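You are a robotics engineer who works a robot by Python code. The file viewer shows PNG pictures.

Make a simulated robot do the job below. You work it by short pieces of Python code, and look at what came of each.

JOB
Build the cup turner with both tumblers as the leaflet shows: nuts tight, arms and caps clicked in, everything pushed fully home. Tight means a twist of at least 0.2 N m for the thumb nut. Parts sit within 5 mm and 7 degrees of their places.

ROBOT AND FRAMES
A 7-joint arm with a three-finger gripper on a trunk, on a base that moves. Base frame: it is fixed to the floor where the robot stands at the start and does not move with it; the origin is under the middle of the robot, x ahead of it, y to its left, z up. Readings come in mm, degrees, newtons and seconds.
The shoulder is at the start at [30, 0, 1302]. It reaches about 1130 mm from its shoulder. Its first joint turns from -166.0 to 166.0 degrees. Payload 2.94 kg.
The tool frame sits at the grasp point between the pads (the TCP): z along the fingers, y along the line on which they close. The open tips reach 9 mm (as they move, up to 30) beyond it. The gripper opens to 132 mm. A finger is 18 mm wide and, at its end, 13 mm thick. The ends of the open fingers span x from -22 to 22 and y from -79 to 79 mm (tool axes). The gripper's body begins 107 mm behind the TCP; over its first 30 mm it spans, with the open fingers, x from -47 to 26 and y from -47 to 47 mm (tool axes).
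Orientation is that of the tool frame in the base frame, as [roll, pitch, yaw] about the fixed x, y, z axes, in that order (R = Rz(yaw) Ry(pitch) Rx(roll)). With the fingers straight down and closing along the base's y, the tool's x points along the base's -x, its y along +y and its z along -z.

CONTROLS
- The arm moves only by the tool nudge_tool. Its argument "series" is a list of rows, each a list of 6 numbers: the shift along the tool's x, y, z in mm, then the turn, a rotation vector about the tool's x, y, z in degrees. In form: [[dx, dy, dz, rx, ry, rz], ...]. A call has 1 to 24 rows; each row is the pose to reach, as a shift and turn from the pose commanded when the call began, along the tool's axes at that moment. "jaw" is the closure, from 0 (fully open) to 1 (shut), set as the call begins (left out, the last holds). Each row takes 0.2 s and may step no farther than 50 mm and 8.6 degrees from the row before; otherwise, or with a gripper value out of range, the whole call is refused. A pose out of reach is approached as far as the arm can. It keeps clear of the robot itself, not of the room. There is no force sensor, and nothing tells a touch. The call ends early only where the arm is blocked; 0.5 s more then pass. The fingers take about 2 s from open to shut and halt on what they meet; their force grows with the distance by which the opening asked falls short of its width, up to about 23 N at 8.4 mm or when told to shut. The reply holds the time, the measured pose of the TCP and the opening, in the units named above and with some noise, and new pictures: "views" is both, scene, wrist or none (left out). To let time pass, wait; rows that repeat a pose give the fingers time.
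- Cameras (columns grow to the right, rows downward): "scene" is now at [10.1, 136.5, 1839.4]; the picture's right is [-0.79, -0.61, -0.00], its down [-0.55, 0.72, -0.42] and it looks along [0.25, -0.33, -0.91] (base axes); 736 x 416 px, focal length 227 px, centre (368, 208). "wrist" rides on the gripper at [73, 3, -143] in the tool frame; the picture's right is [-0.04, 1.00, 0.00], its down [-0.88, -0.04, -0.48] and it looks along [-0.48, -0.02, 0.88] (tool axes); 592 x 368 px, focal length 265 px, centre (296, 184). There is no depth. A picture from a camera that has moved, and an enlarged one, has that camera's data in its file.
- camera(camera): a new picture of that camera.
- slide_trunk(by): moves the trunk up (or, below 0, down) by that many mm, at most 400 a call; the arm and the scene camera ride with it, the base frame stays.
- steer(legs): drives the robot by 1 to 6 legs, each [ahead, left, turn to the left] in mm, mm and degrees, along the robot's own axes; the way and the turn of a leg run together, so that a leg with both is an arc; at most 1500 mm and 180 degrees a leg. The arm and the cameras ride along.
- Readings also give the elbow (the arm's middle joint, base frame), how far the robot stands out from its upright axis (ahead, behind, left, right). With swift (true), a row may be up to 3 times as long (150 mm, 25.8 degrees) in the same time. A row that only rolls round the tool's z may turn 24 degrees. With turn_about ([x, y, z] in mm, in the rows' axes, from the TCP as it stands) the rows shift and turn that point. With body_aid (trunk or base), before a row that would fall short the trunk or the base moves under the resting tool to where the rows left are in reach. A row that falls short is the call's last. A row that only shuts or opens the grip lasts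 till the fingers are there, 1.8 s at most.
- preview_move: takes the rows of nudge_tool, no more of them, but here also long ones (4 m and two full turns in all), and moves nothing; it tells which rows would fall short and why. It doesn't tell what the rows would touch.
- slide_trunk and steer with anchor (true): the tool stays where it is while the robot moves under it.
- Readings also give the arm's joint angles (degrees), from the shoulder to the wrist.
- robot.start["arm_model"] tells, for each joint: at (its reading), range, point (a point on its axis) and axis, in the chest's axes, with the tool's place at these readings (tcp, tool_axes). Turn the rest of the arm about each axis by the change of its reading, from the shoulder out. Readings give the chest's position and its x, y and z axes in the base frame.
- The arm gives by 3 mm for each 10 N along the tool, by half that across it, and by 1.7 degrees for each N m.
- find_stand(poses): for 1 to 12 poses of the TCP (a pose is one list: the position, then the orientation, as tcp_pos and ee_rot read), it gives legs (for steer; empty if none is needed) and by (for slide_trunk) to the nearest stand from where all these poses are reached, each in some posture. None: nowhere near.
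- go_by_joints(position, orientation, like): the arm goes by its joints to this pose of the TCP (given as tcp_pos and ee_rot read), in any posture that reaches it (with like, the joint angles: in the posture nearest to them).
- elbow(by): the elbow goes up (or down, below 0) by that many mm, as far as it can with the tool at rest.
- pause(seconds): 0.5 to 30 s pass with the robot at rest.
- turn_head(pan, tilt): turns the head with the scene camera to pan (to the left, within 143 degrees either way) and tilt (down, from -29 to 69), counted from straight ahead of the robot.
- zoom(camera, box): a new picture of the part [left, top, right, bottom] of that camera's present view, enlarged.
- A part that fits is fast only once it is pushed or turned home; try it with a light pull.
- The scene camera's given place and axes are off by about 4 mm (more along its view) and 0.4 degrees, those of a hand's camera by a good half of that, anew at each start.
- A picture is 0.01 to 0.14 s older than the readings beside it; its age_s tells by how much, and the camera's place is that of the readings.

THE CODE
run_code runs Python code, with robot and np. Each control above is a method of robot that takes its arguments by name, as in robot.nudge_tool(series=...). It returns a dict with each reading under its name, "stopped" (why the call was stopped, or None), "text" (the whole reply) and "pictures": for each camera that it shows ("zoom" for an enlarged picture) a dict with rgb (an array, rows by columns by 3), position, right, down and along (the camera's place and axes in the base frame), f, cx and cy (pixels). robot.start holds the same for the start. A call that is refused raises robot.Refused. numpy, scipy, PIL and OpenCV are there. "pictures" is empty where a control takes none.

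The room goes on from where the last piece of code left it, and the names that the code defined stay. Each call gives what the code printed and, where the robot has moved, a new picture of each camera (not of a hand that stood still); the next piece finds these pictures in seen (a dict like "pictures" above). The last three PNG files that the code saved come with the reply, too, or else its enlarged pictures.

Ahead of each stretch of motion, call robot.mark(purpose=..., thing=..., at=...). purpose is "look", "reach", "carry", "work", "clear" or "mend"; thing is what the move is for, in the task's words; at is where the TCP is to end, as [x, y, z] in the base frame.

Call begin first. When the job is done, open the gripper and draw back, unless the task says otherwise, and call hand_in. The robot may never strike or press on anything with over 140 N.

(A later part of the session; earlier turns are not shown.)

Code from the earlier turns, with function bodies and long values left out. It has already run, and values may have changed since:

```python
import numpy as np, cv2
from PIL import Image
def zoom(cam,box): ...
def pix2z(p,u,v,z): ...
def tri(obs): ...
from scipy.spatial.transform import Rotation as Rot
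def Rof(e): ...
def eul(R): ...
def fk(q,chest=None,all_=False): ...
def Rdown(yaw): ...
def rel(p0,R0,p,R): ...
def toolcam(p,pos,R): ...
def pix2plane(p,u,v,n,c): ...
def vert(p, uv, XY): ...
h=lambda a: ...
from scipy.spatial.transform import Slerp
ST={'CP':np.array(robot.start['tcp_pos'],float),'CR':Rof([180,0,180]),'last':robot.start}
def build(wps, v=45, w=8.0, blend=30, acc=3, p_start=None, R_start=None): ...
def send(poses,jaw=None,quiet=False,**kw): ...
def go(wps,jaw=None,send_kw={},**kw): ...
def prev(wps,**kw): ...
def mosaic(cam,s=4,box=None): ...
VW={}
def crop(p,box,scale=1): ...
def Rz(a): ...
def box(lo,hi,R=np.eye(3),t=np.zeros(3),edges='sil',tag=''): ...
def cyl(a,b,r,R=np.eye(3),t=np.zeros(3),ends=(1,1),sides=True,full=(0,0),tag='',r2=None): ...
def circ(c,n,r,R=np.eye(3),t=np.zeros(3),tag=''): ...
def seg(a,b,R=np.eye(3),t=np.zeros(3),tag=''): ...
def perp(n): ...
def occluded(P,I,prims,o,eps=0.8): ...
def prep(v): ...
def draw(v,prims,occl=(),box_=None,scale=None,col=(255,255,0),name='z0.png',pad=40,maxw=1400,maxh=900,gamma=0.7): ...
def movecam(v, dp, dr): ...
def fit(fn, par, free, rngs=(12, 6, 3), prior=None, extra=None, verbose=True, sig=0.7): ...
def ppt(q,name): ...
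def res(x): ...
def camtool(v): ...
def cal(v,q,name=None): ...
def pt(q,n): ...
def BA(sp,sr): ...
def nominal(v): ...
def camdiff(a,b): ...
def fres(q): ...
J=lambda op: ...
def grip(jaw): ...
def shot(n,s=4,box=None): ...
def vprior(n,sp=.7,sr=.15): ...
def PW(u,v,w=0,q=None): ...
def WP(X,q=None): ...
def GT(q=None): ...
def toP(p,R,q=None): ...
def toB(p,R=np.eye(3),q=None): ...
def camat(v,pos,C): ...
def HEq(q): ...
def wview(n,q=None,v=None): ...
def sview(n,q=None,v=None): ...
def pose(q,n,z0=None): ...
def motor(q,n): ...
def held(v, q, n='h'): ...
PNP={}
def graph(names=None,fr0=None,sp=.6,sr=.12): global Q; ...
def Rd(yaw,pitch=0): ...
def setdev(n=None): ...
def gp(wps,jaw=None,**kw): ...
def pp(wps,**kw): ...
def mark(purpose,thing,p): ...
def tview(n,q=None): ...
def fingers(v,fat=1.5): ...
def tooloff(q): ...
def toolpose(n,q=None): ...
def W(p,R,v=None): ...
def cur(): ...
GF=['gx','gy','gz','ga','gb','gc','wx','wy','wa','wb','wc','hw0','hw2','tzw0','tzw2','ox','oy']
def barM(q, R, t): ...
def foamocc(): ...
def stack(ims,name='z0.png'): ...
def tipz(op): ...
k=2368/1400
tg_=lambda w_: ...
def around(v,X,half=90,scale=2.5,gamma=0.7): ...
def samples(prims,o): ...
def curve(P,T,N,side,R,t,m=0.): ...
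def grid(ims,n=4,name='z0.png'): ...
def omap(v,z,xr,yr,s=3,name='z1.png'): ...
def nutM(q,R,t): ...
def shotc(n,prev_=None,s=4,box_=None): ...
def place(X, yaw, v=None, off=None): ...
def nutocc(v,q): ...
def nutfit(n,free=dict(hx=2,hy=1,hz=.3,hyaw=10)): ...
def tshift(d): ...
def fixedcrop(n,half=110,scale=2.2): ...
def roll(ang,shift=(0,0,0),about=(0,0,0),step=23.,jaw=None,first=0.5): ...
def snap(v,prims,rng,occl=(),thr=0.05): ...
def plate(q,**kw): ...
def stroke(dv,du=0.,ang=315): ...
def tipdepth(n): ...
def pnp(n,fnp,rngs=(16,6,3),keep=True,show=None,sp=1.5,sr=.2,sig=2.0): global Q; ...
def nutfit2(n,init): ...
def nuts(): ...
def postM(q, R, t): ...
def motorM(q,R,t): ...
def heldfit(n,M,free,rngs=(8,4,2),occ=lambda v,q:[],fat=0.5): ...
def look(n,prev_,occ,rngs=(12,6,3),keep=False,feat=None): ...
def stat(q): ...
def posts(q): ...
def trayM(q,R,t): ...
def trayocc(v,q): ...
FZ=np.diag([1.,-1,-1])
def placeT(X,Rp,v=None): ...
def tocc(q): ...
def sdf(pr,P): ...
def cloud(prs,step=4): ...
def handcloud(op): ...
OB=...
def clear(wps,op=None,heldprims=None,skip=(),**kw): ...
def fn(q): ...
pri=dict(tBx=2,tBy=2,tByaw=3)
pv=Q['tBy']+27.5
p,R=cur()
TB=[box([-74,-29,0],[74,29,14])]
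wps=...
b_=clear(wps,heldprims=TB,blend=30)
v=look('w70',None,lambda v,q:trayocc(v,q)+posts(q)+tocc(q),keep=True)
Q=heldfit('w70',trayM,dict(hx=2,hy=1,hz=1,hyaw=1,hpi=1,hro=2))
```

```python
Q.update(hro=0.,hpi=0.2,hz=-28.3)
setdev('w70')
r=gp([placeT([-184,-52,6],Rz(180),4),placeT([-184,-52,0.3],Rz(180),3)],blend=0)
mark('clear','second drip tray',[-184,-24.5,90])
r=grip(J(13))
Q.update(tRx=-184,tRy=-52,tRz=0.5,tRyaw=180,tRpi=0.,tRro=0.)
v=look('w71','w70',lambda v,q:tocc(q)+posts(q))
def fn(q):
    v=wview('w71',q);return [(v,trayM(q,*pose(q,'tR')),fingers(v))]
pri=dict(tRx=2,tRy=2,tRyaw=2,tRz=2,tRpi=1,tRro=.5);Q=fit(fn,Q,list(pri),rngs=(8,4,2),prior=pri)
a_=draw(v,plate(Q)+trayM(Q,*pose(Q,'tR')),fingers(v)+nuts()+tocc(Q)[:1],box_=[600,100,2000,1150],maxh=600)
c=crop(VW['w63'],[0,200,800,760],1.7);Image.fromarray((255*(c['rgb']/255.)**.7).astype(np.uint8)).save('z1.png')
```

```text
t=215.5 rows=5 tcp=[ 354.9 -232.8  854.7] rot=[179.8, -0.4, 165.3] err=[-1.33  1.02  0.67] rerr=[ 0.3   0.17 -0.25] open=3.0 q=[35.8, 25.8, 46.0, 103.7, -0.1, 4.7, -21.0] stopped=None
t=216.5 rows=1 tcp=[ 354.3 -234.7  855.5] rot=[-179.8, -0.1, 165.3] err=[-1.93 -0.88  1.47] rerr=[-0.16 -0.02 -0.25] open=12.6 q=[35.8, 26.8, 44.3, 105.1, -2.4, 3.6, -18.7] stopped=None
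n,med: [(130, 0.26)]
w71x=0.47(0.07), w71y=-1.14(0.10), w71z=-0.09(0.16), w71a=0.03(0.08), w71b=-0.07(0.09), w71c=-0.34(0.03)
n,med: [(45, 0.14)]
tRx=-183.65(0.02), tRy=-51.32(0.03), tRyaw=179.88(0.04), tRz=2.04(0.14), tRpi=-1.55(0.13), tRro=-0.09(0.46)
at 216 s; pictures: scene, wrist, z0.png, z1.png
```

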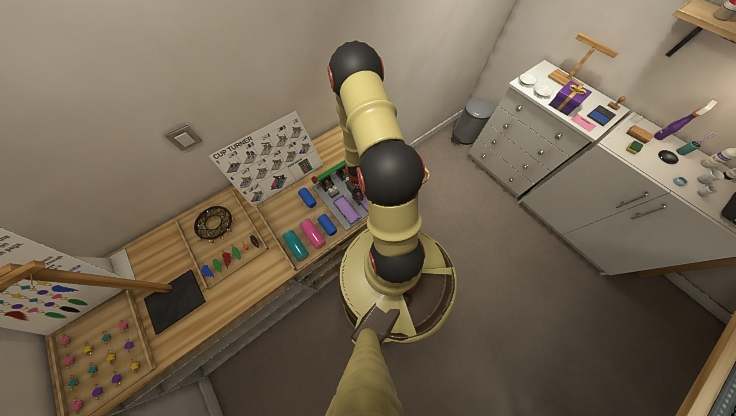

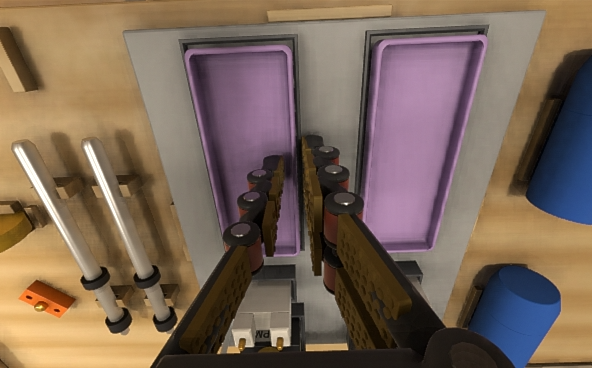

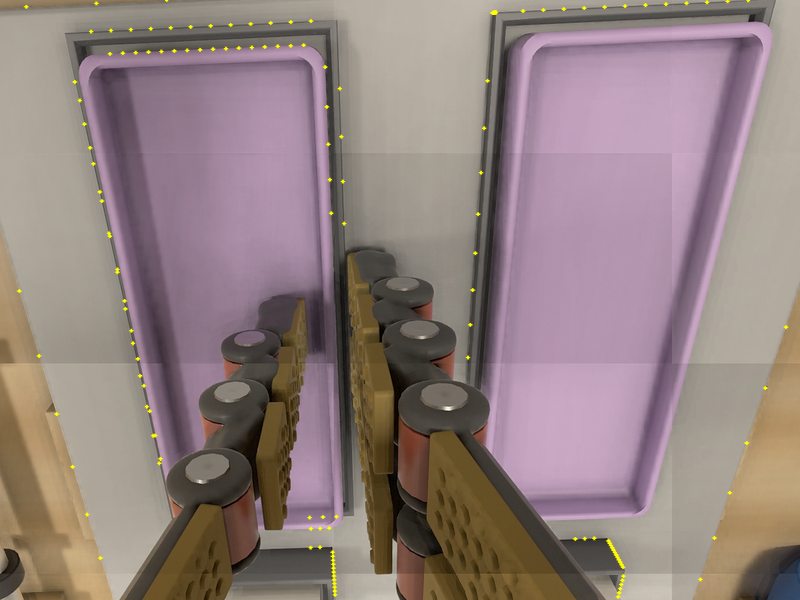

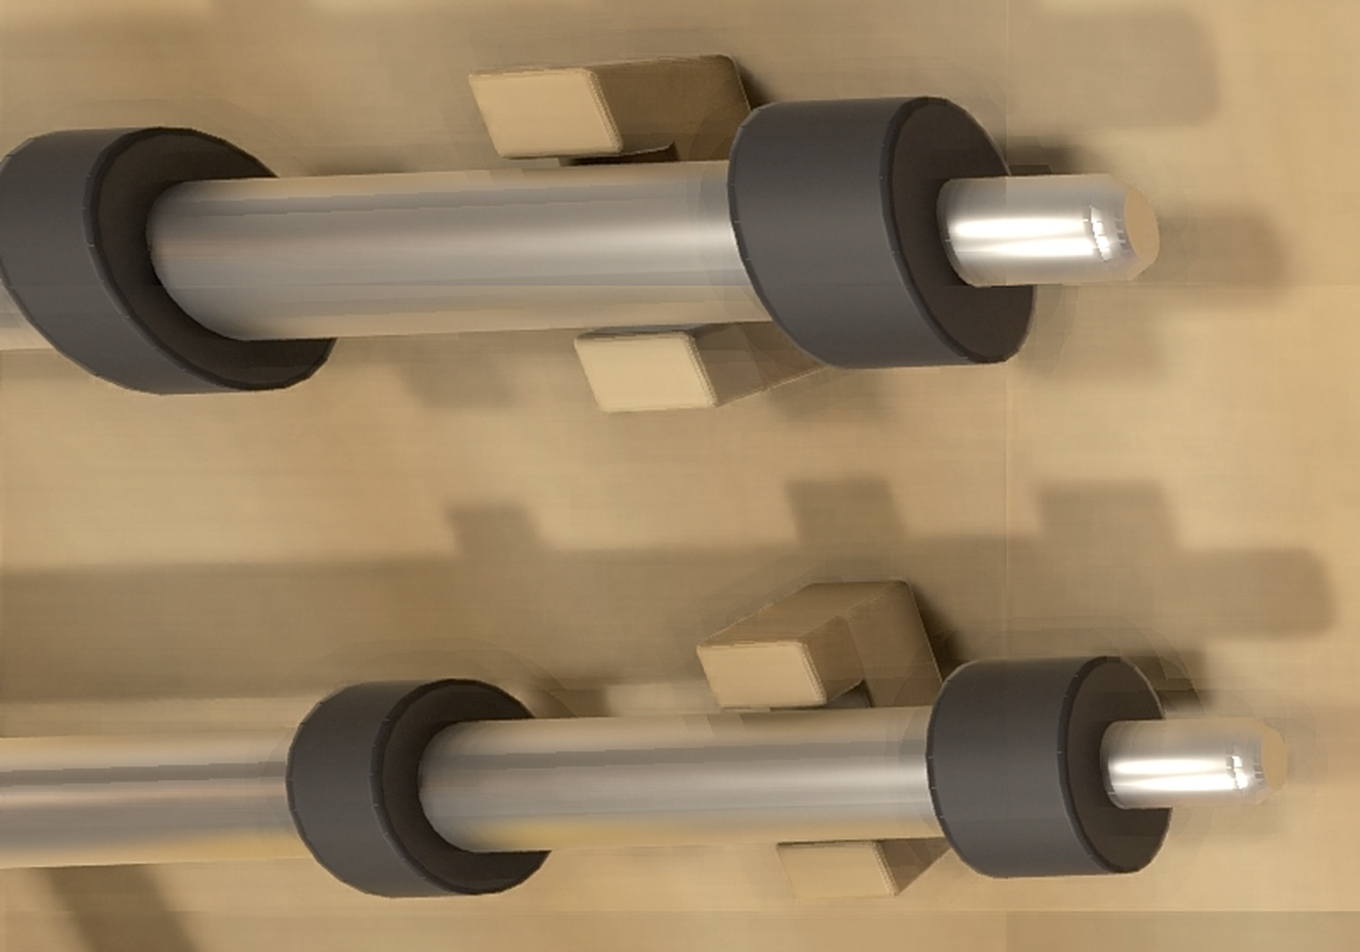

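```python
def fn(q):
    v=wview('w71',q);return [(v,trayM(q,*pose(q,'tL')),fingers(v))]
pri=dict(tLx=2,tLy=2,tLyaw=2,tLz=2,tLpi=1,tLro=.5);q=fit(fn,Q,list(pri),rngs=(8,4,2),prior=pri)
Q.update(tRz=0.3,tRpi=0,tRx=-184)
def fn(q):
    v=wview('w71',q);return [(v,trayM(q,*pose(q,'tR')),fingers(v))]
pri=dict(tRx=2,tRy=2,tRyaw=2,tRz=2,tRpi=1,tRro=.5);q=fit(fn,Q,list(pri),rngs=(4,2),prior=pri)
Z=zoom('wrist',[170,20,310,80]);Z2=zoom('scene',[325,190,375,226])
v=wview('w71',v=Z);a_=draw(v,plate(Q)+trayM(Q,*pose(Q,'tR')),[],box_=[0,0,592,368],scale=2,name=None)
stack([a_['drawn'],np.array(Image.fromarray(np.array(Z2['rgb'])).resize((1104,624),Image.LANCZOS))])
```

```text
n,med: [(52, 0.35)]
tLx=-183.78(0.04), tLy=52.18(0.09), tLyaw=179.82(0.06), tLz=-0.01(0.18), tLpi=0.50(0.10), tLro=0.99(0.32)
n,med: [(47, 0.11)]
tRx=-183.60(0.02), tRy=-51.38(0.03), tRyaw=179.85(0.04), tRz=0.58(0.13), tRpi=-0.15(0.12), tRro=0.07(0.45)
at 216 s; pictures: z0.png
```

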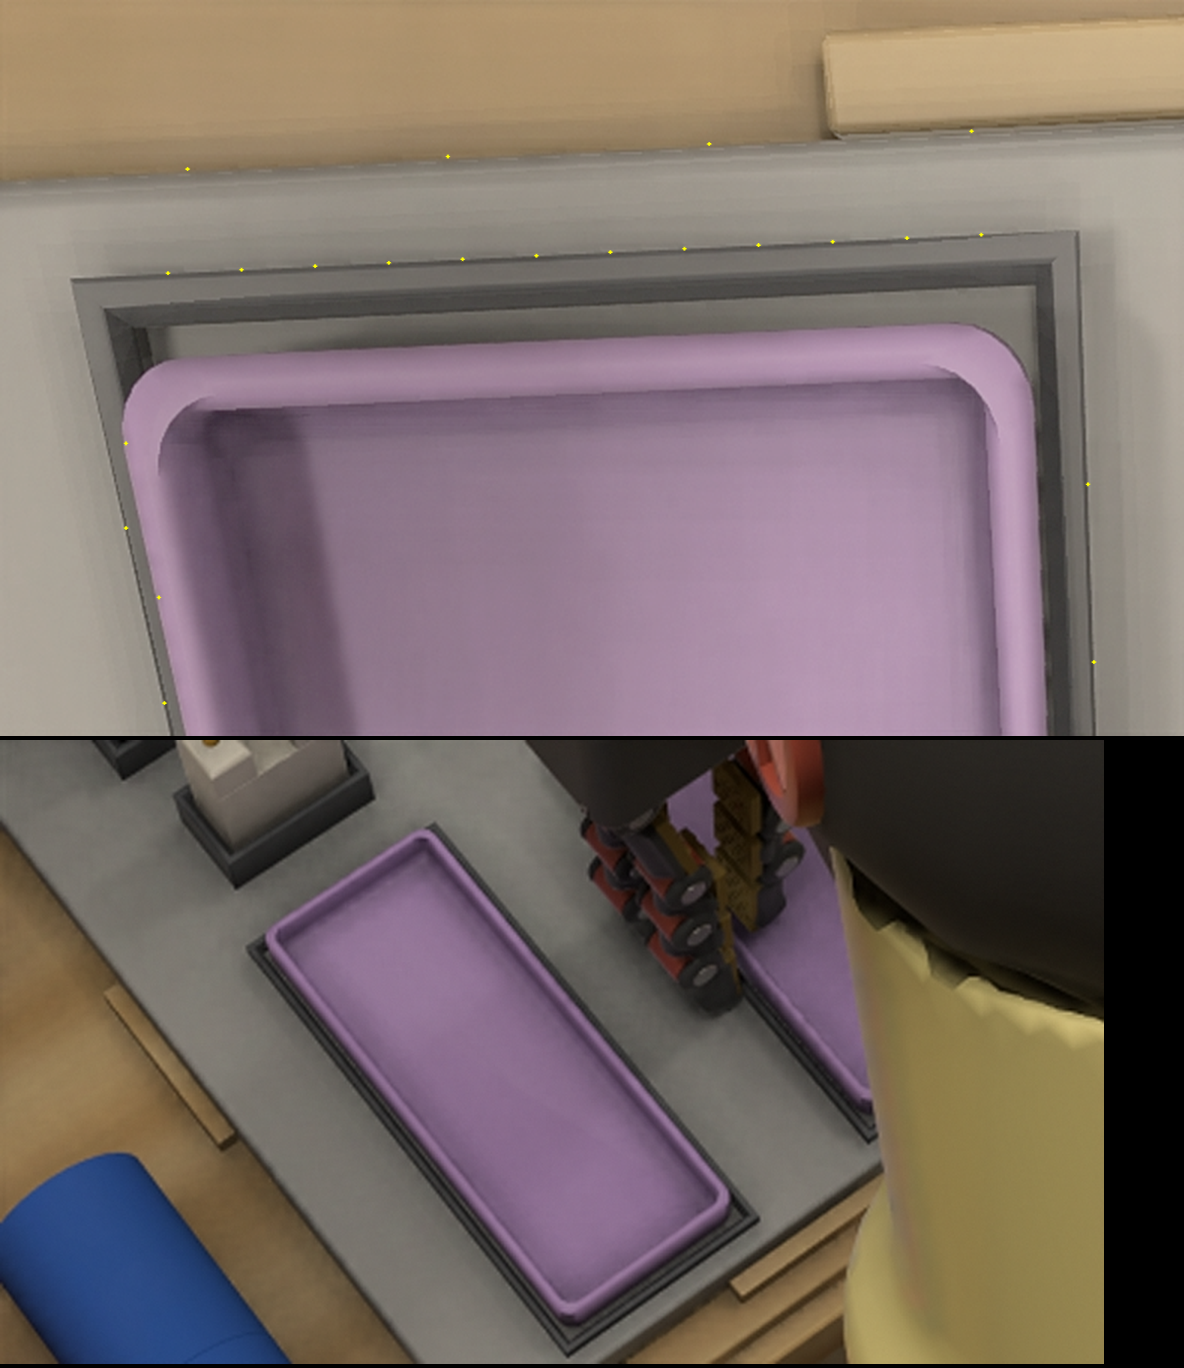

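```python
Q.update(tRz=.4,tRpi=0,tRx=-183.6,tRy=-51.4)
OB['trayR']=tocc(Q)[1:]
def armM(q,R,t):
    # origin on the axis at the big collar's motor-side face; +x towards the tip
    c1=cyl([-q['aC'],0,0],[0,0,0],q['aR'],R,t);c2=cyl([-q['aE'],0,0],[-q['aD'],0,0],q['aR'],R,t);c1['pol']=c2['pol']=1
    return [cyl([0,0,0],[q['aT']-2,0,0],q['ar'],R,t,ends=(0,0)),c1,cyl([-q['aD'],0,0],[-q['aC'],0,0],q['as'],R,t,ends=(0,0)),c2,cyl([-q['aL']+4,0,0],[-q['aE'],0,0],q['as'],R,t,ends=(0,0))]
for n in ('w62','w63','w58'): pass
v=wview('w5');print([pix2z(v,a*k,b*k,4) for a,b in ((931,298),(927,327),(1037,295),(1030,322),(1003,443))])
print(tri([(wview('w38'),815*k,216*k),(wview('w5'),931*k,299*k)]),tri([(wview('w38'),1031*k,526*k),(wview('w45'),168*k,337*k)]),tri([(wview('w38'),1118*k,480*k),(wview('w45'),184*k,435*k)]),tri([(wview('w38'),913*k,138*k),(wview('w5'),1037*k,296*k)]))
```

```text
[array([  -3.93, -156.78,    4.  ]), array([ -17.06, -156.76,    4.  ]), array([  -4.43, -202.77,    4.  ]), array([ -16.56, -202.27,    4.  ]), array([ -77.91, -201.86,    4.  ])]
(array([  -5.74, -158.26,    0.08]), [0.2, 0.2]) (array([-208.53, -157.93,    3.92]), [1.1, 1.1]) (array([-208.35, -204.43,    5.  ]), [0.6, 0.6]) (array([  -5.88, -204.55,    0.87]), [0.1, 0.1])
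at 216 s; pictures: none, as the robot has not moved
```

```python
Q.update(aT=14,ar=4,aC=12,aR=10,aD=62,aE=70,aL=192,a1x=-19.5,a1y=-158,a1z=1.5,a1yaw=0,a1pi=0,a2x=-19.5,a2y=-204.3,a2z=1.5,a2yaw=0,a2pi=0);Q['as']=6
VS=('w0','w5','w6','w38','w45','w52','w70','w71','w64')
def fn(q):
    return [(wview(n,q),armM(q,*pose(q,'a1'))+armM(q,*pose(q,'a2')),fingers(wview(n,q))) for n in VS]
pri={k_:2. for k_ in 'ar aC aR aD aE as a1x a1y a1z a1yaw a1pi a2x a2y a2z a2yaw a2pi'.split()}
Q=fit(fn,Q,list(pri),rngs=(12,6,3),prior=pri)
F_=fn(Q);grid([draw(*F_[i],name=None,maxw=700,maxh=450,pad=30)['drawn'] for i in (3,4,7,0)],2)
```

```text
n,med: [(276, 0.32), (199, 1.12), (214, 1.21), (290, 1.19), (154, 0.71), (168, 0.98), (242, 0.5), (209, 0.46), (182, 1.35)]
ar=3.23(0.03), aC=11.81(0.05), aR=9.79(0.01), aD=60.43(0.05), aE=67.91(0.05), as=5.95(0.01), a1x=-18.10(0.04), a1y=-157.41(0.03), a1z=4.21(0.04), a1yaw=-0.09(0.02), a1pi=0.04(0.03), a2x=-18.08(0.04), a2y=-203.01(0.03), a2z=4.11(0.03), a2yaw=0.10(0.02), a2pi=-0.06(0.03)
at 216 s; pictures: z0.png
```

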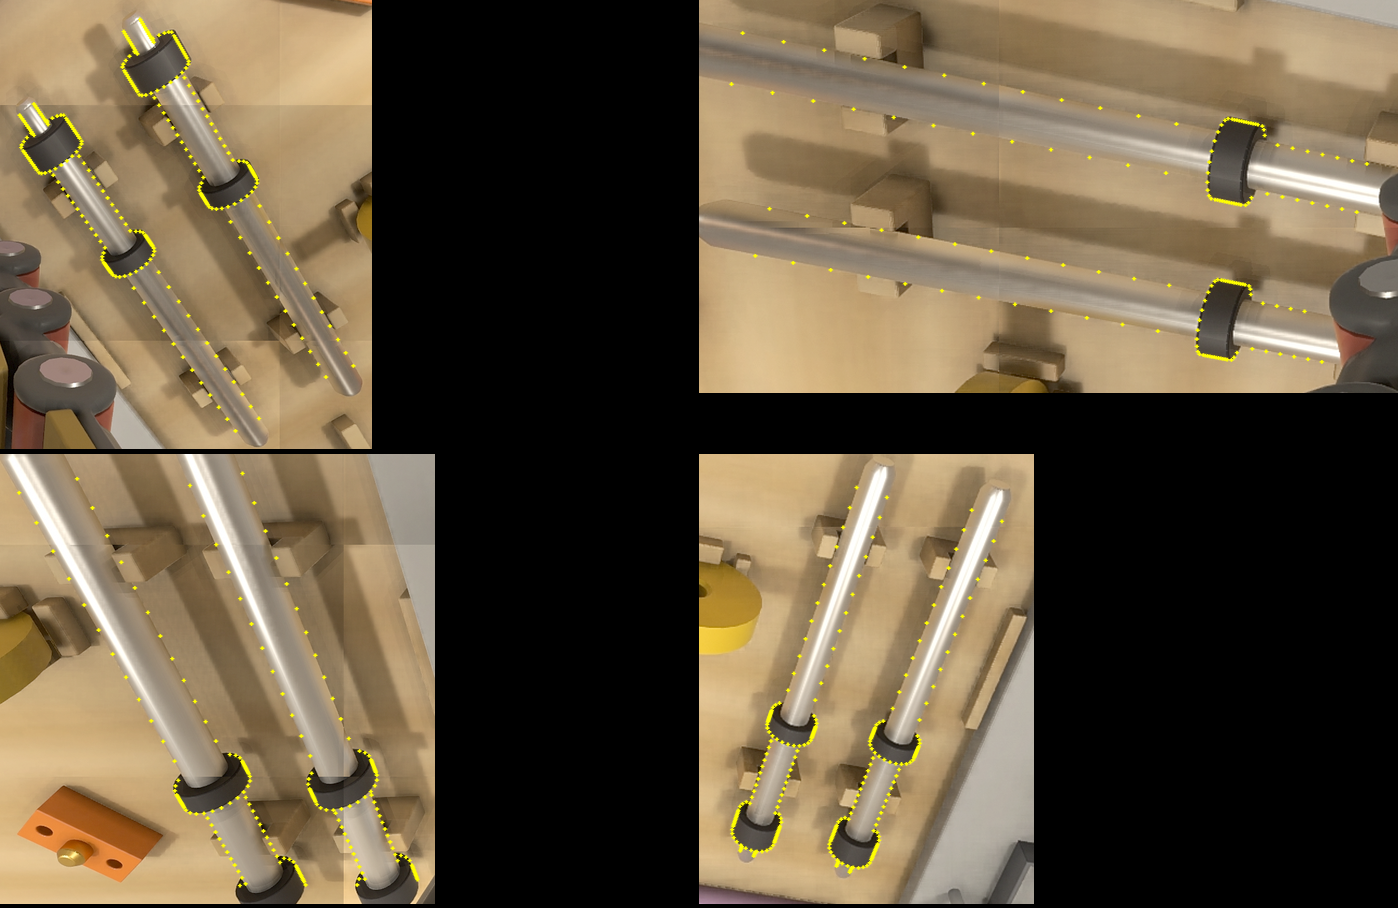

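```python
Q.update(ar=4,aC=12,aR=9.9,aD=60.2,aE=68,aL=191);Q['as']=6
def armS(q,R=np.eye(3),t=np.zeros(3)): return [cyl([0,0,0],[14,0,0],4,R,t),cyl([-12,0,0],[0,0,0],10,R,t),cyl([-191,0,0],[0,0,0],6,R,t),cyl([-68,0,0],[-60,0,0],10,R,t)]
OB['arm1']=armS(Q,*pose(Q,'a1'));OB['arm2']=armS(Q,*pose(Q,'a2'));OB['strip']=[box([-147,-128,-14],[-83,-120,-4])]
OB['cradles']=[box([u_-5,v_-14,-14],[u_+5,v_+14,6]) for u_ in (-47,-167) for v_ in (-157.4,-203)]
graph(fr0=GF,names=[n for n in PNP if n not in ('w0',)]+['w0'])
setdev();p,R=cur()
gx=Q['a1x']-93
wps=[([p[0],p[1],75],Rd(180),22),([gx-10,Q['a1y']+20,72],Rd(180)),([gx,Q['a1y'],52],Rd(180),20)]
clear(wps,op=24,blend=20);clear(wps+[([gx,Q['a1y'],15],Rd(180),20)],op=24,blend=20)
mark('reach','arm',[gx,Q['a1y'],15])
r=gp(wps,blend=20,jaw=J(24))
v=look('w72',None,lambda v,q:tocc(q)+posts(q),keep=True)
def fn(q):
    v=wview('w72',q);return [(v,armM(q,*pose(q,'a1'))+armM(q,*pose(q,'a2')),fingers(v))]
pri=dict(a1x=2,a1y=2,a1yaw=1,a2x=2,a2y=2,a2yaw=1);Q=fit(fn,Q,list(pri),rngs=(8,4,2),prior=pri)
draw(*fn(Q)[0],pad=100,maxh=800);
```

```text
{'gx': 539.03, 'gy': -257.14, 'gz': 826.02, 'ga': 0.03, 'gb': -0.07, 'gc': -14.78, 'wx': 1.07, 'wy': -1.72, 'wa': 0.28, 'wb': 0.25, 'wc': 0.02, 'hw0': 65.71, 'hw2': 38.43, 'tzw0': 1.66, 'tzw2': 19.92, 'ox': 0.73, 'oy': 0.27} [  74.92    4.16 -143.01]
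w1 [ 0.14 -0.02 -0.01  0.04  0.04 -0.11] [-128.77   20.39  174.12] -180
w2 [-0.32 -0.05 -0.06 -0.03  0.07  0.13] [-11.33 263.64 128.79] 165
w4 [ 0.15 -0.09  0.12 -0.05 -0.02  0.02] [-75.14 243.4   64.06] 167
w5 [-0.21 -1.52  0.32 -0.02 -0.16  0.18] [  0.97 -53.94 129.62] 0
w6 [ 0.06 -0.9   0.35  0.01 -0.03  0.23] [  0.39 -51.65  85.39] 0
w10 [ 0.68  0.3  -0.35  0.    0.06 -0.08] [  0.7   52.94 104.35] 180
w12 [-0.13  0.22  0.05 -0.01 -0.19 -0.23] [ 64.07  79.43 122.01] 90
w13 [-0.15  0.67  0.91  0.03 -0.02 -0.05] [64.5  78.99 11.45] 90
w14 [-0.69 -0.1   0.21  0.01 -0.09 -0.01] [63.96 78.22 10.75] 90
w15 [ 0.16  0.27 -0.41  0.06  0.1   0.18] [  0.89   0.5  126.25] 90
w16 [-0.23 -0.3   0.12 -0.15 -0.01 -0.09] [ -0.32  -0.35 114.49] 90
w20 [ 0.24  1.21  0.31 -0.01  0.14 -0.23] [  0.31 102.53 129.41] -17
w38 [ 0.27 -0.22  0.78  0.01  0.04  0.05] [  0.74 -98.94 129.07] -37
w46 [-0.04  0.14 -0.61 -0.03  0.07 -0.08] [  0.18 100.01 131.31] -172
w52 [ 0.25 -0.03 -0.98  0.01  0.01 -0.15] [  0.14 -99.95 130.94] 110
w54 [-0.6   0.35  0.78 -0.01  0.24  0.15] [  72.79 -107.     85.63] 49
w56 [ 0.01 -0.1  -0.52  0.04  0.07  0.01] [-73.19  52.26  73.73] 90
w60 [ 0.27  0.37 -0.02 -0.04 -0.07  0.31] [-72.85 -51.11  74.48] 90
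w64 [ 0.24  0.2  -0.49 -0.05 -0.06 -0.06] [-184.16   52.53   38.59] 180
w70 [-0.27 -0.73  0.34  0.07  0.01 -0.23] [-183.95  -25.24   41.09] 180
w0 [ 0.14  0.33 -0.84 -0.01  0.05 -0.02] [-292.54 -316.06  254.26] -165
rows 8 near: {('hand', 'slab'): (6.3, 0.3), ('hand', 'pockets'): (2.4, 0.3), ('hand', 'trayR'): (-6.1, 0.3)}
rows 10 near: {('hand', 'slab'): (6.3, 0.3), ('hand', 'pockets'): (2.4, 0.3), ('hand', 'trayR'): (-6.1, 0.3), ('hand', 'arm1'): (2.8, 9.0), ('hand', 'strip'): (4.7, 10.0), ('hand', 'floor'): (3.7, 10.0)}
t=218.5 rows=8 tcp=[ 391.8 -380.8  877.7] rot=[179.8, 0.0, 165.4] err=[-0.21  0.65 -0.1 ] rerr=[0.18 0.02 0.18] open=23.9 q=[46.7, 33.7, 35.8, 91.9, 0.4, 18.4, -32.4] stopped=None
n,med: [(297, 0.3)]
w72x=0.06(0.20), w72y=-0.88(0.09), w72z=-1.43(0.25), w72a=0.23(0.06), w72b=0.11(0.07), w72c=-0.01(0.04)
n,med: [(165, 0.25)]
a1x=-18.46(0.05), a1y=-157.89(0.02), a1yaw=-0.14(0.02), a2x=-18.32(0.15), a2y=-203.62(0.11), a2yaw=-0.07(0.05)
at 218 s; pictures: scene, wrist, z0.png
```

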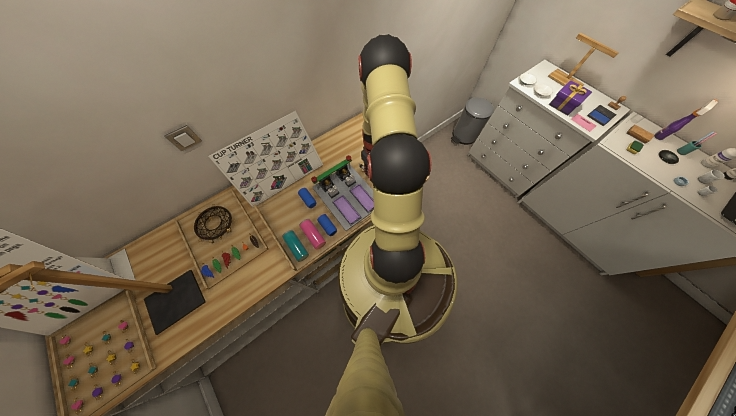

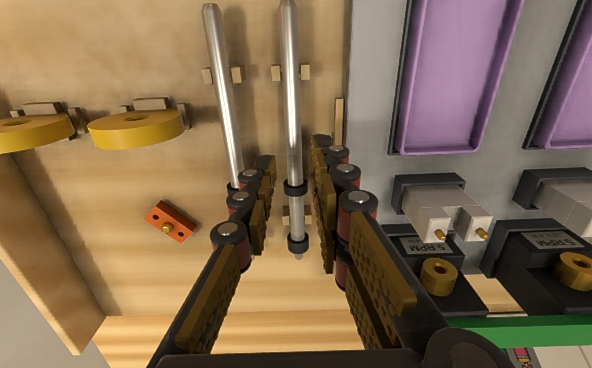

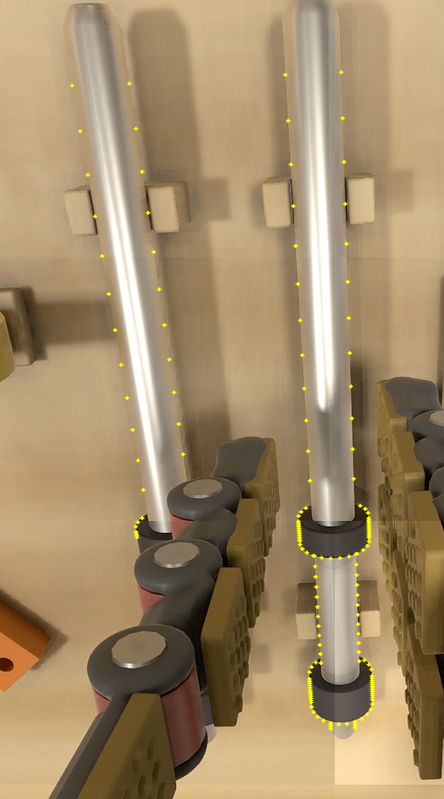

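```python
setdev('w72');gx=Q['a1x']-92.5
r=gp([([gx,Q['a1y'],15.2],Rd(180+Q['a1yaw']),14)])
r=grip(1.0)
v=look('w73','w72',lambda v,q:tocc(q)+posts(q))
Q.update(hx=-92.5,hy=0,hz=-11.1,hyaw=180,hro=0,hpi=0)
Q=heldfit('w73',armM,dict(hx=2,hy=1,hz=.3,hyaw=1,hpi=.1),fat=0)
def fn(q):
    return [(wview(n,q),posts(q),fingers(wview(n,q))+stat(q)+plate(q)) for n in ('w72','w73','w64','w70','w60','w61')[:4]]
pri={k_:1. for k_ in 'pLx pLy pLyaw pRx pRy pRyaw'.split()};Q=fit(fn,Q,list(pri),rngs=(8,4,2),prior=pri)
draw(v,armM(Q,*held(v,Q))+posts(Q)+stat(Q),fingers(v),box_=[900,0,2368,1472],maxh=900);
```

```text
t=219.7 rows=4 tcp=[ 391.3 -380.   843.7] rot=[179.9, 0.1, 165.4] err=[-0.93  1.08  1.26] rerr=[ 0.31 -0.    0.31] open=23.9 q=[46.6, 37.7, 36.8, 89.1, 0.3, 16.1, -32.3] stopped=None
t=220.6 rows=1 tcp=[ 391.6 -380.1  843.8] rot=[179.8, 0.0, 165.4] err=[-0.63  0.98  1.36] rerr=[0.43 0.07 0.31] open=11.0 q=[46.6, 37.8, 36.7, 89.1, 0.3, 16.2, -32.2] stopped=None
n,med: [(200, 0.39)]
w73x=0.65(0.19), w73y=-0.90(0.12), w73z=-0.73(0.33), w73a=0.34(0.08), w73b=0.17(0.08), w73c=0.07(0.04)
n,med: [(61, 0.23)]
hx=-91.81(0.21), hy=0.25(0.03), hz=-11.68(0.22), hyaw=179.89(0.02), hpi=0.07(0.08)
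held at [ -18.57 -158.23    4.13] [ 0.11  0.13 -0.16] tool [-110.37 -157.92   15.9 ]
n,med: [(228, 0.5), (209, 0.49), (44, 0.7), (20, 0.51)]
pLx=-72.99(0.05), pLy=52.17(0.04), pLyaw=90.48(0.26), pRx=-73.61(0.02), pRy=-52.80(0.01), pRyaw=89.82(0.05)
at 221 s; pictures: scene, wrist, z0.png
```

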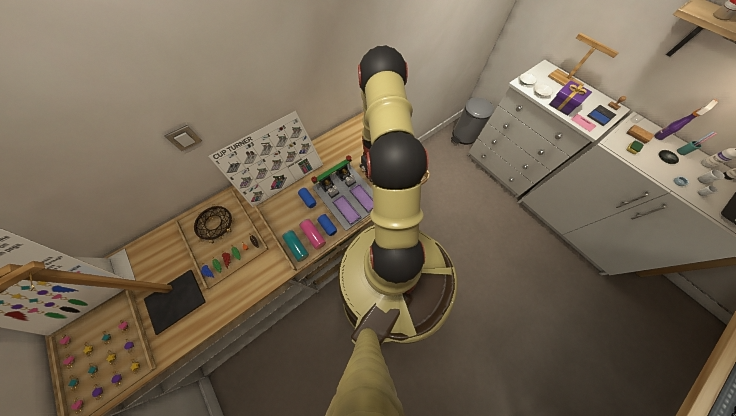

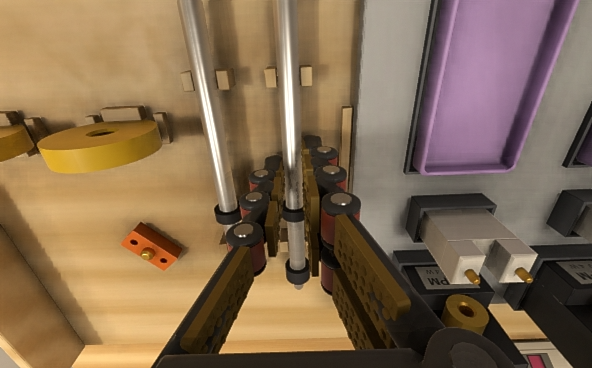

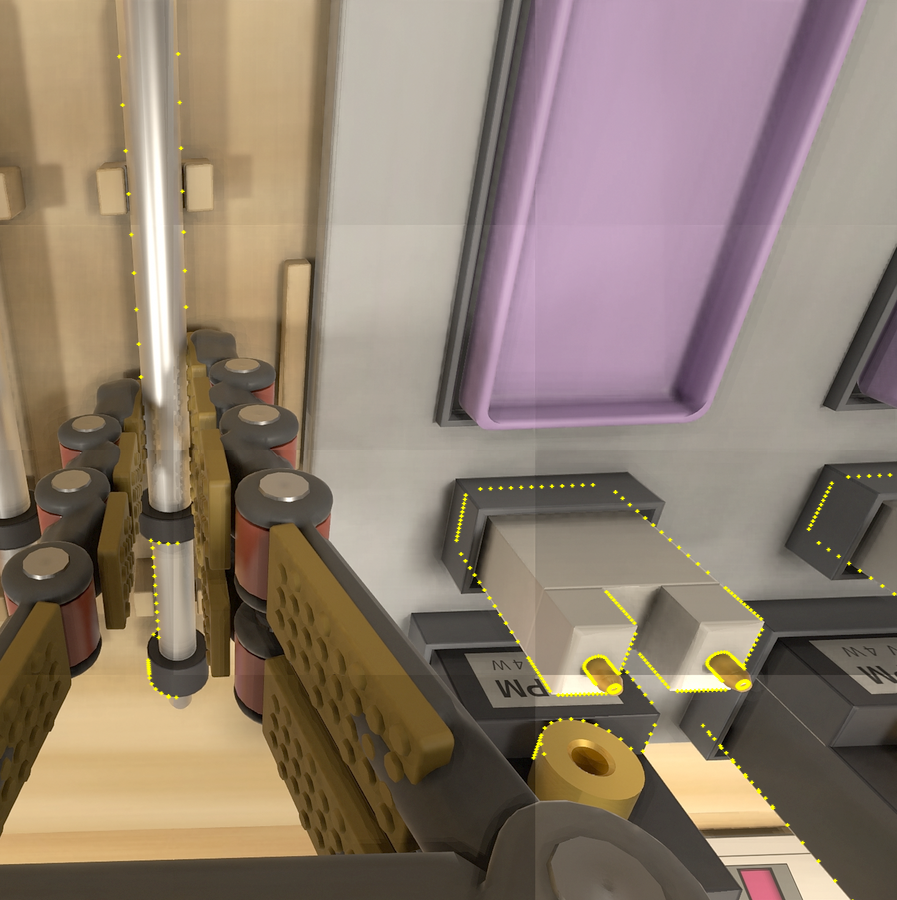

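```python
mark('carry','arm',[-140,52,61])
p,R=cur();setdev();OB.pop('arm1')
Q.update(hpi=0,hz=-11.4,hx=-92.2)
wps=[([p[0],p[1],45],R,20),placeT([-50,-135,84],Rz(0)),placeT([-49,45,84],Rz(0)),placeT([-48.6,52,67],Rz(0),12)]
b_=clear(wps,heldprims=armS(Q),blend=22,skip=('cradles',));assert all(d>3 or i<1.5 for d,i in b_.values())
r=gp(wps,blend=22)
def armocc(v,q): return armS(q,*held(v,q))
def postsF(q): return [p_ for n in ('pL','pR') for p_ in postM(q,*pose(q,n))[1:]]
v=look('w74',None,lambda v,q:tocc(q)+armocc(v,q)+posts(q),keep=True,feat=lambda q:stat(q)+postsF(q))
def armfit(n,free=dict(hx=2,hy=1,hz=.3,hyaw=1,hpi=.5),rngs=(8,4,2),occ=lambda v,q:[]):
    def fn(q):
        v=wview(n,q);return [(v,armM(q,*held(v,q)),[p_ for p_ in fingers(v,-1.5)]+occ(v,q))]
    q=fit(fn,Q,list(free),rngs=rngs,prior=free);v=wview(n);R,t=held(v,q);print('arm origin',t,'tip',t+R@[14,0,0],eul(R),'tool',v['tp']);return q
q=armfit('w74')
a_=draw(v,armM(q,*held(v,q))+postsF(Q)+stat(Q),fingers(v,-1.5),box_=[900,700,1500,1450],maxh=750,name=None)
Z=zoom('scene',[312,168,352,198]);grid([a_['drawn'],np.array(Image.fromarray(np.array(Z['rgb'])[:,110:626]).resize((930,750),Image.LANCZOS))])
```

```text
rows 10 near: {('hand', 'floor'): (10.8, 0.5), ('hand', 'strip'): (11.0, 0.5), ('part', 'posts'): (4.3, 10.0), ('part', 'motors'): (2.0, 10.0)}
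Traceback (most recent call last):
  File "code105", line 6, in <module>
    b_=clear(wps,heldprims=armS(Q),blend=22,skip=('cradles',));assert all(d>3 or i<1.5 for d,i in b_.values())
                                                                      ~~~^^^^^^^^^^^^^^^^^^^^^^^^^^^^^^^^^^^^^
AssertionError
at 221 s; pictures: none, as the robot has not moved
```

```python
r=gp(wps,blend=22)
def armocc(v,q): return armS(q,*held(v,q))
def postsF(q): return [p_ for n in ('pL','pR') for p_ in postM(q,*pose(q,n))[1:]]
v=look('w74',None,lambda v,q:tocc(q)+armocc(v,q)+posts(q)[0:1]+posts(q)[7:8],keep=True,feat=lambda q:stat(q)+postsF(q))
def armfit(n,free=dict(hx=2,hy=1,hz=.3,hyaw=1,hpi=.5),rngs=(8,4,2),occ=lambda v,q:[]):
    def fn(q):
        v=wview(n,q);return [(v,armM(q,*held(v,q)),[p_ for p_ in fingers(v,-1.5)]+occ(v,q))]
    q=fit(fn,Q,list(free),rngs=rngs,prior=free);v=wview(n);R,t=held(v,q);print('arm origin',t,'tip',t+R@[14,0,0],eul(R),'tool',v['tp']);return q
q=armfit('w74')
a_=draw(v,armM(q,*held(v,q))+postsF(Q)+stat(Q),fingers(v,-1.5),box_=[900,700,1500,1450],maxh=750,name=None)
Z=zoom('scene',[312,168,352,198]);grid([a_['drawn'],np.array(Image.fromarray(np.array(Z['rgb'])[:,110:626]).resize((930,750),Image.LANCZOS))])
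```

```text
t=223.0 rows=10 tcp=[ 416.6 -169.4  906. ] rot=[179.8, 0.0, 165.4] err=[-0.11  1.93  1.72] rerr=[0.18 0.02 0.07] open=11.0 q=[24.0, 21.5, 41.7, 106.2, 0.6, 10.4, -9.9] stopped=None
n,med: [(435, 0.83)]
w74x=-0.13(0.24), w74y=-0.61(0.14), w74z=0.67(0.23), w74a=0.37(0.08), w74b=-0.18(0.10), w74c=0.06(0.05)
n,med: [(77, 0.35)]
hx=-92.06(0.23), hy=0.26(0.03), hz=-12.22(0.20), hyaw=179.89(0.02), hpi=0.23(0.13)
arm origin [-48.83  51.55  67.14] tip [-34.83  51.56  67.13] [0.37 0.05 0.06] tool [-140.93   51.46   79.07]
at 223 s; pictures: scene, wrist, z0.png
```

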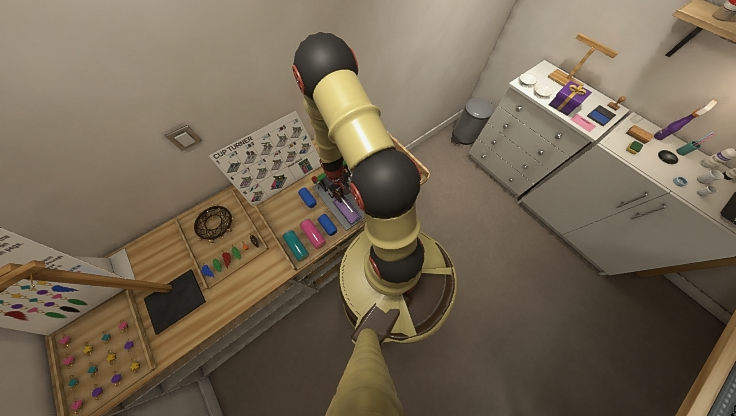

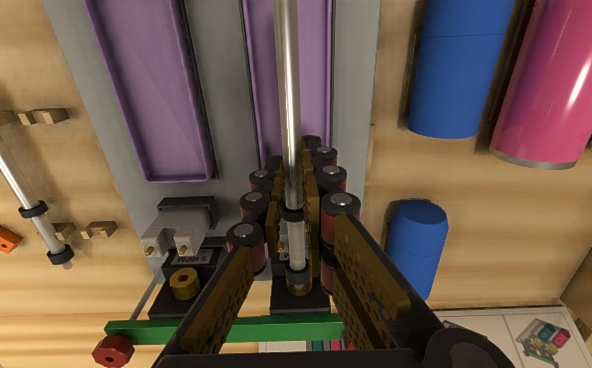

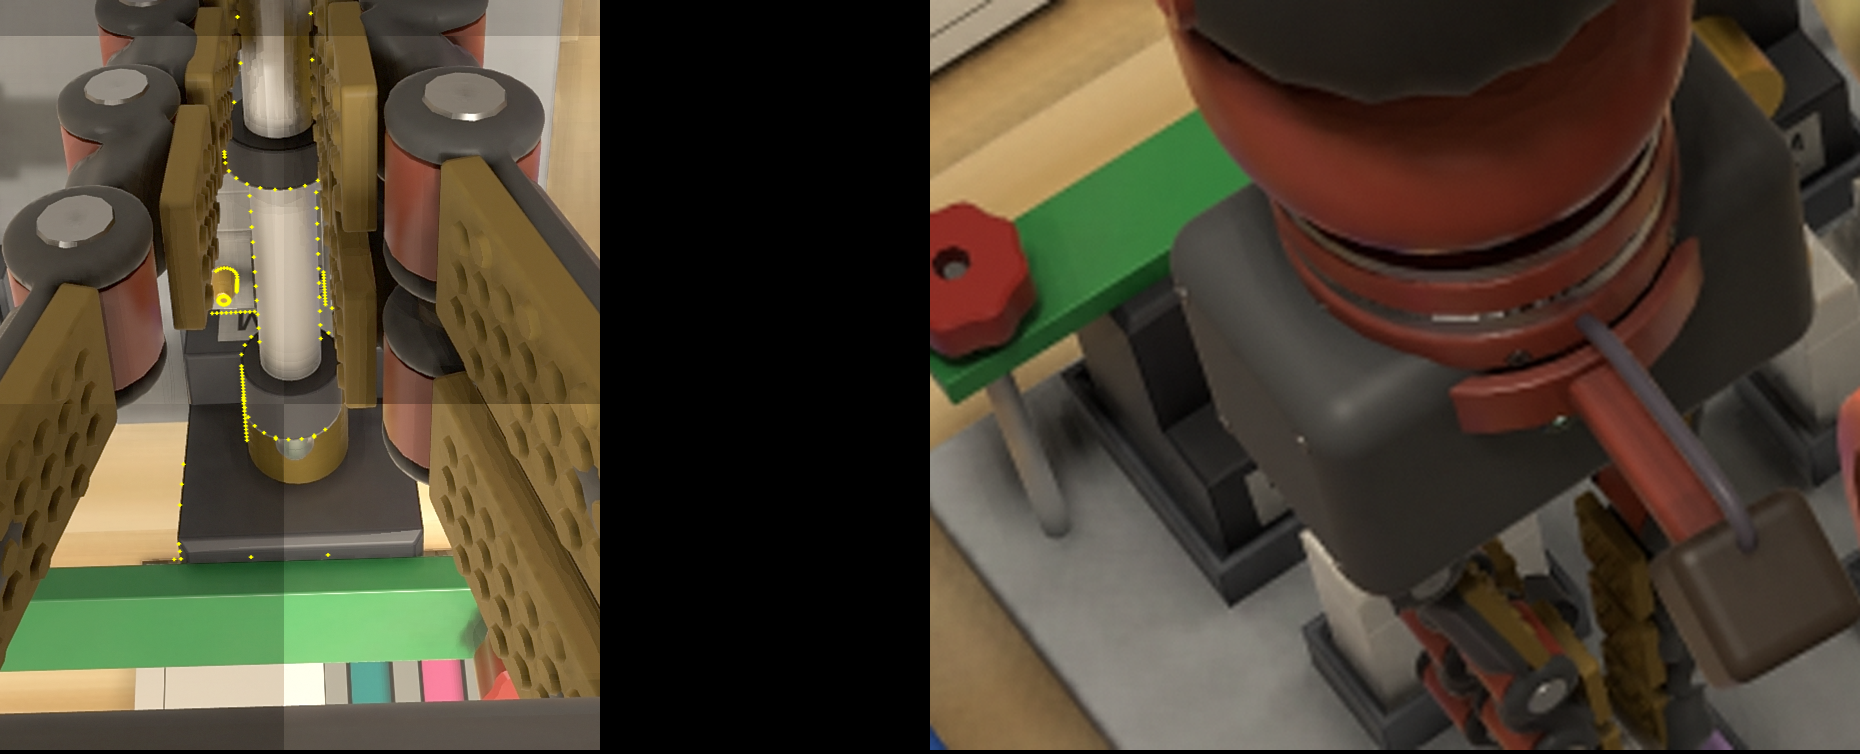

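```python
pnp('w74',lambda v,q:(plate(q)+stat(q),fingers(v)+nuts()+tocc(q)+armocc(v,q)+posts(q)),rngs=(8,4,2),keep=True)
v=wview('w74');q=armfit('w74')
draw(v,plate(Q)+stat(Q),fingers(v)+nuts()+tocc(Q)+armocc(v,Q)+posts(Q),box_=[300,300,1700,1472],maxh=1000);
```

```text
n,med: [(213, 0.28)]
w74x=1.26(0.30), w74y=-0.23(0.13), w74z=-0.59(0.24), w74a=-0.00(0.09), w74b=0.06(0.10), w74c=-0.17(0.05)
n,med: [(77, 0.35)]
hx=-92.06(0.23), hy=0.26(0.03), hz=-12.22(0.20), hyaw=179.89(0.02), hpi=0.23(0.13)
arm origin [-47.49  51.49  65.48] tip [-33.49  51.44  65.41] [-0.    0.29 -0.17] tool [-139.54   51.85   77.81]
at 223 s; pictures: z0.png
```

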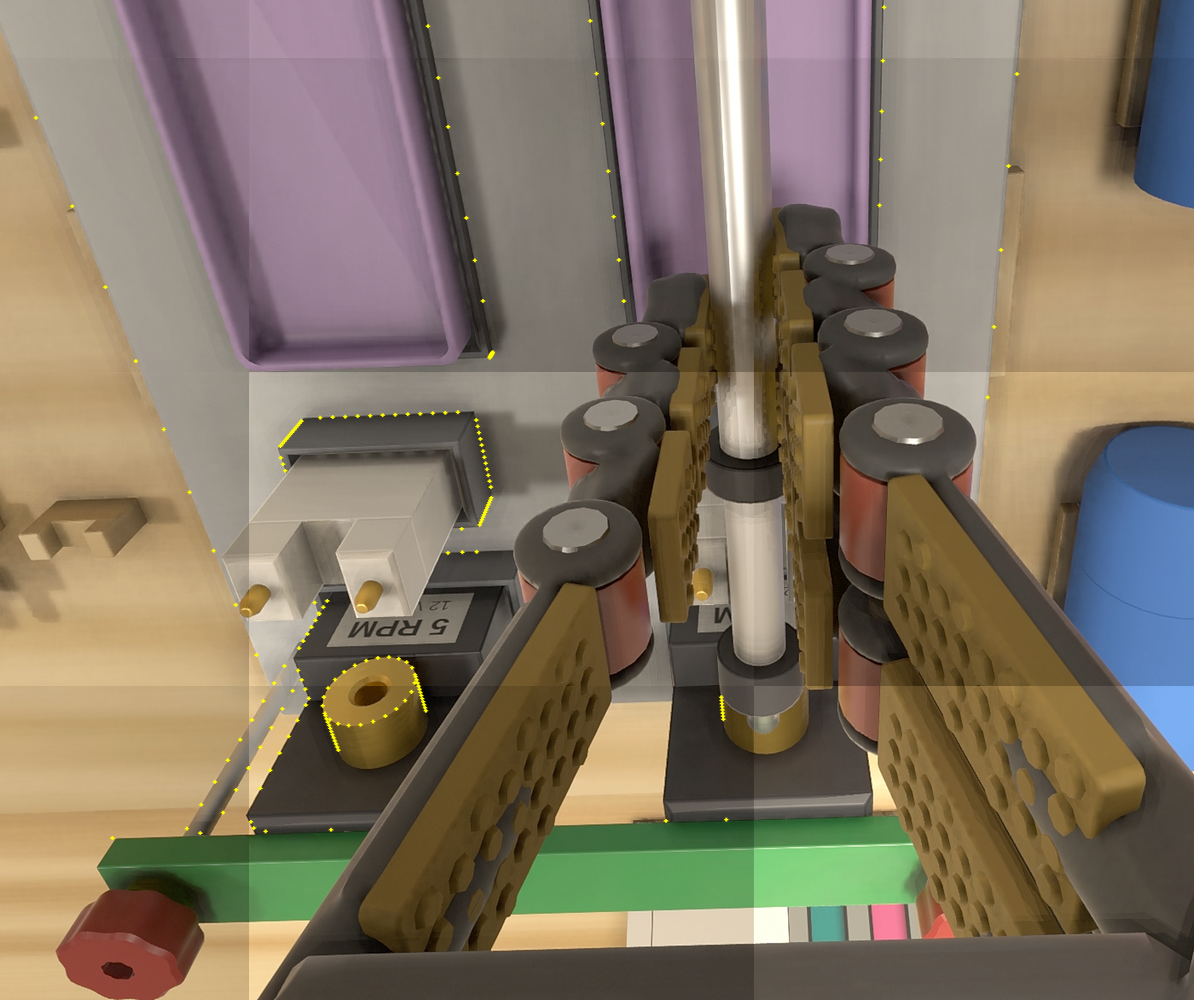

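```python
Q.update(hx=-92.1,hy=0.26,hz=-11.9,hyaw=179.89,hpi=0.15)
setdev('w74')
r=gp([placeT([-49,52,62],Rz(0),4),placeT([-49,52,50.2],Rz(0),5)],blend=0)
OCC=lambda v,q:tocc(q)+armocc(v,q)+posts(q)
v=look('w75','w74',OCC,rngs=(10,5,2))
q=armfit('w75')
a_=draw(v,armM(q,*held(v,q))+stat(Q),fingers(v,-1.5),box_=[1000,800,1400,1300],maxh=750,name=None)
Z=zoom('wrist',[268,240,328,320]);grid([a_['drawn'],np.array(Image.fromarray((255*(np.array(Z['rgb'])[:,150:440]/255.)**.7).astype(np.uint8)).resize((590,750),Image.LANCZOS))])
```

```text
t=224.4 rows=5 tcp=[ 413.8 -169.4  889.4] rot=[179.9, 0.0, 165.4] err=[-1.46  1.29  1.07] rerr=[ 0.14  0.26 -0.1 ] open=11.0 q=[24.0, 23.2, 42.5, 105.2, 0.5, 8.9, -9.8] stopped=None
n,med: [(210, 0.32)]
w75x=0.68(0.26), w75y=-0.00(0.10), w75z=0.03(0.22), w75a=0.03(0.09), w75b=0.20(0.10), w75c=-0.30(0.05)
n,med: [(73, 0.3)]
hx=-92.24(0.23), hy=0.27(0.03), hz=-12.43(0.20), hyaw=179.89(0.02), hpi=0.22(0.13)
arm origin [-49.47  52.01  50.07] tip [-35.47  51.98  50.02] [ 0.03  0.22 -0.13] tool [-141.71   52.31   62.48]
at 224 s; pictures: scene, wrist, z0.png
```

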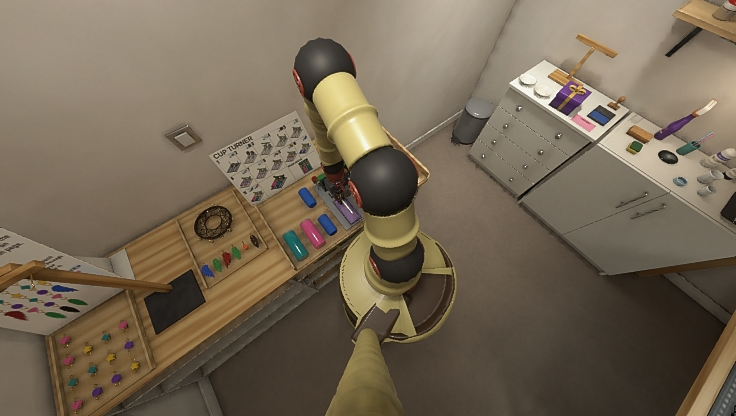

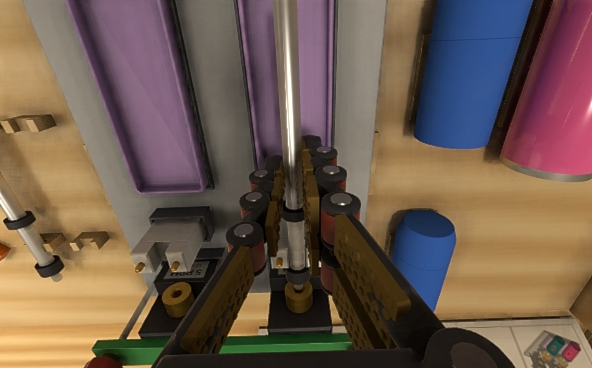

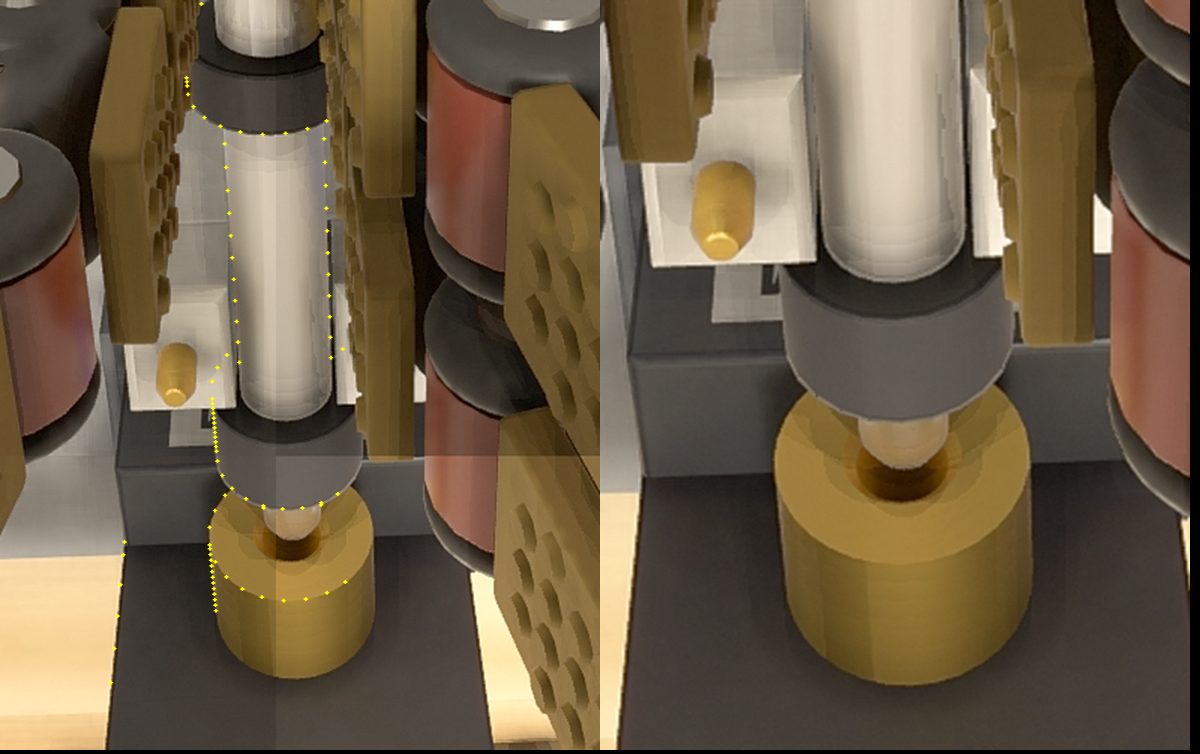

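```python
setdev('w75');Q['hz']=-12.2
mark('work','arm',[-122,52,62])
r=gp([placeT([-42,51.85,50.0],Rz(0),3),placeT([-30.2,51.8,49.9],Rz(0),3)],blend=0)
v=look('w76','w75',OCC,rngs=(16,8,4,2))
q=armfit('w76',dict(hx=4,hy=1,hz=.3,hyaw=1,hpi=.5),rngs=(14,6,3))
def sockview(): 
    Z=zoom('wrist',[268,200,328,320]);return np.array(Image.fromarray((255*(np.array(Z['rgb'])[:,190:400]/255.)**.7).astype(np.uint8)).resize((428,750),Image.LANCZOS))
a_=draw(v,armM(q,*held(v,q))+stat(Q),fingers(v,-1.5),box_=[1000,800,1400,1300],maxh=750,name=None)
grid([a_['drawn'],sockview()])
```

```text
t=226.1 rows=8 tcp=[ 429.  -174.5  887.8] rot=[179.8, 0.1, 165.7] err=[-4.89  1.54  0.07] rerr=[0.27 0.26 0.07] open=11.0 q=[23.9, 24.5, 41.8, 103.2, 1.4, 10.2, -11.0] stopped=None
n,med: [(214, 0.3)]
w76x=-2.27(0.24), w76y=-0.58(0.10), w76z=-0.14(0.20), w76a=0.15(0.09), w76b=0.18(0.10), w76c=0.01(0.05)
n,med: [(79, 0.58)]
hx=-92.43(0.23), hy=0.48(0.04), hz=-11.12(0.22), hyaw=179.79(0.02), hpi=-0.97(0.16)
arm origin [-32.82  51.53  50.85] tip [-18.82  51.58  51.13] [ 0.12 -1.15  0.21] tool [-125.28   51.31   61.69]
at 226 s; pictures: scene, wrist, z0.png
```

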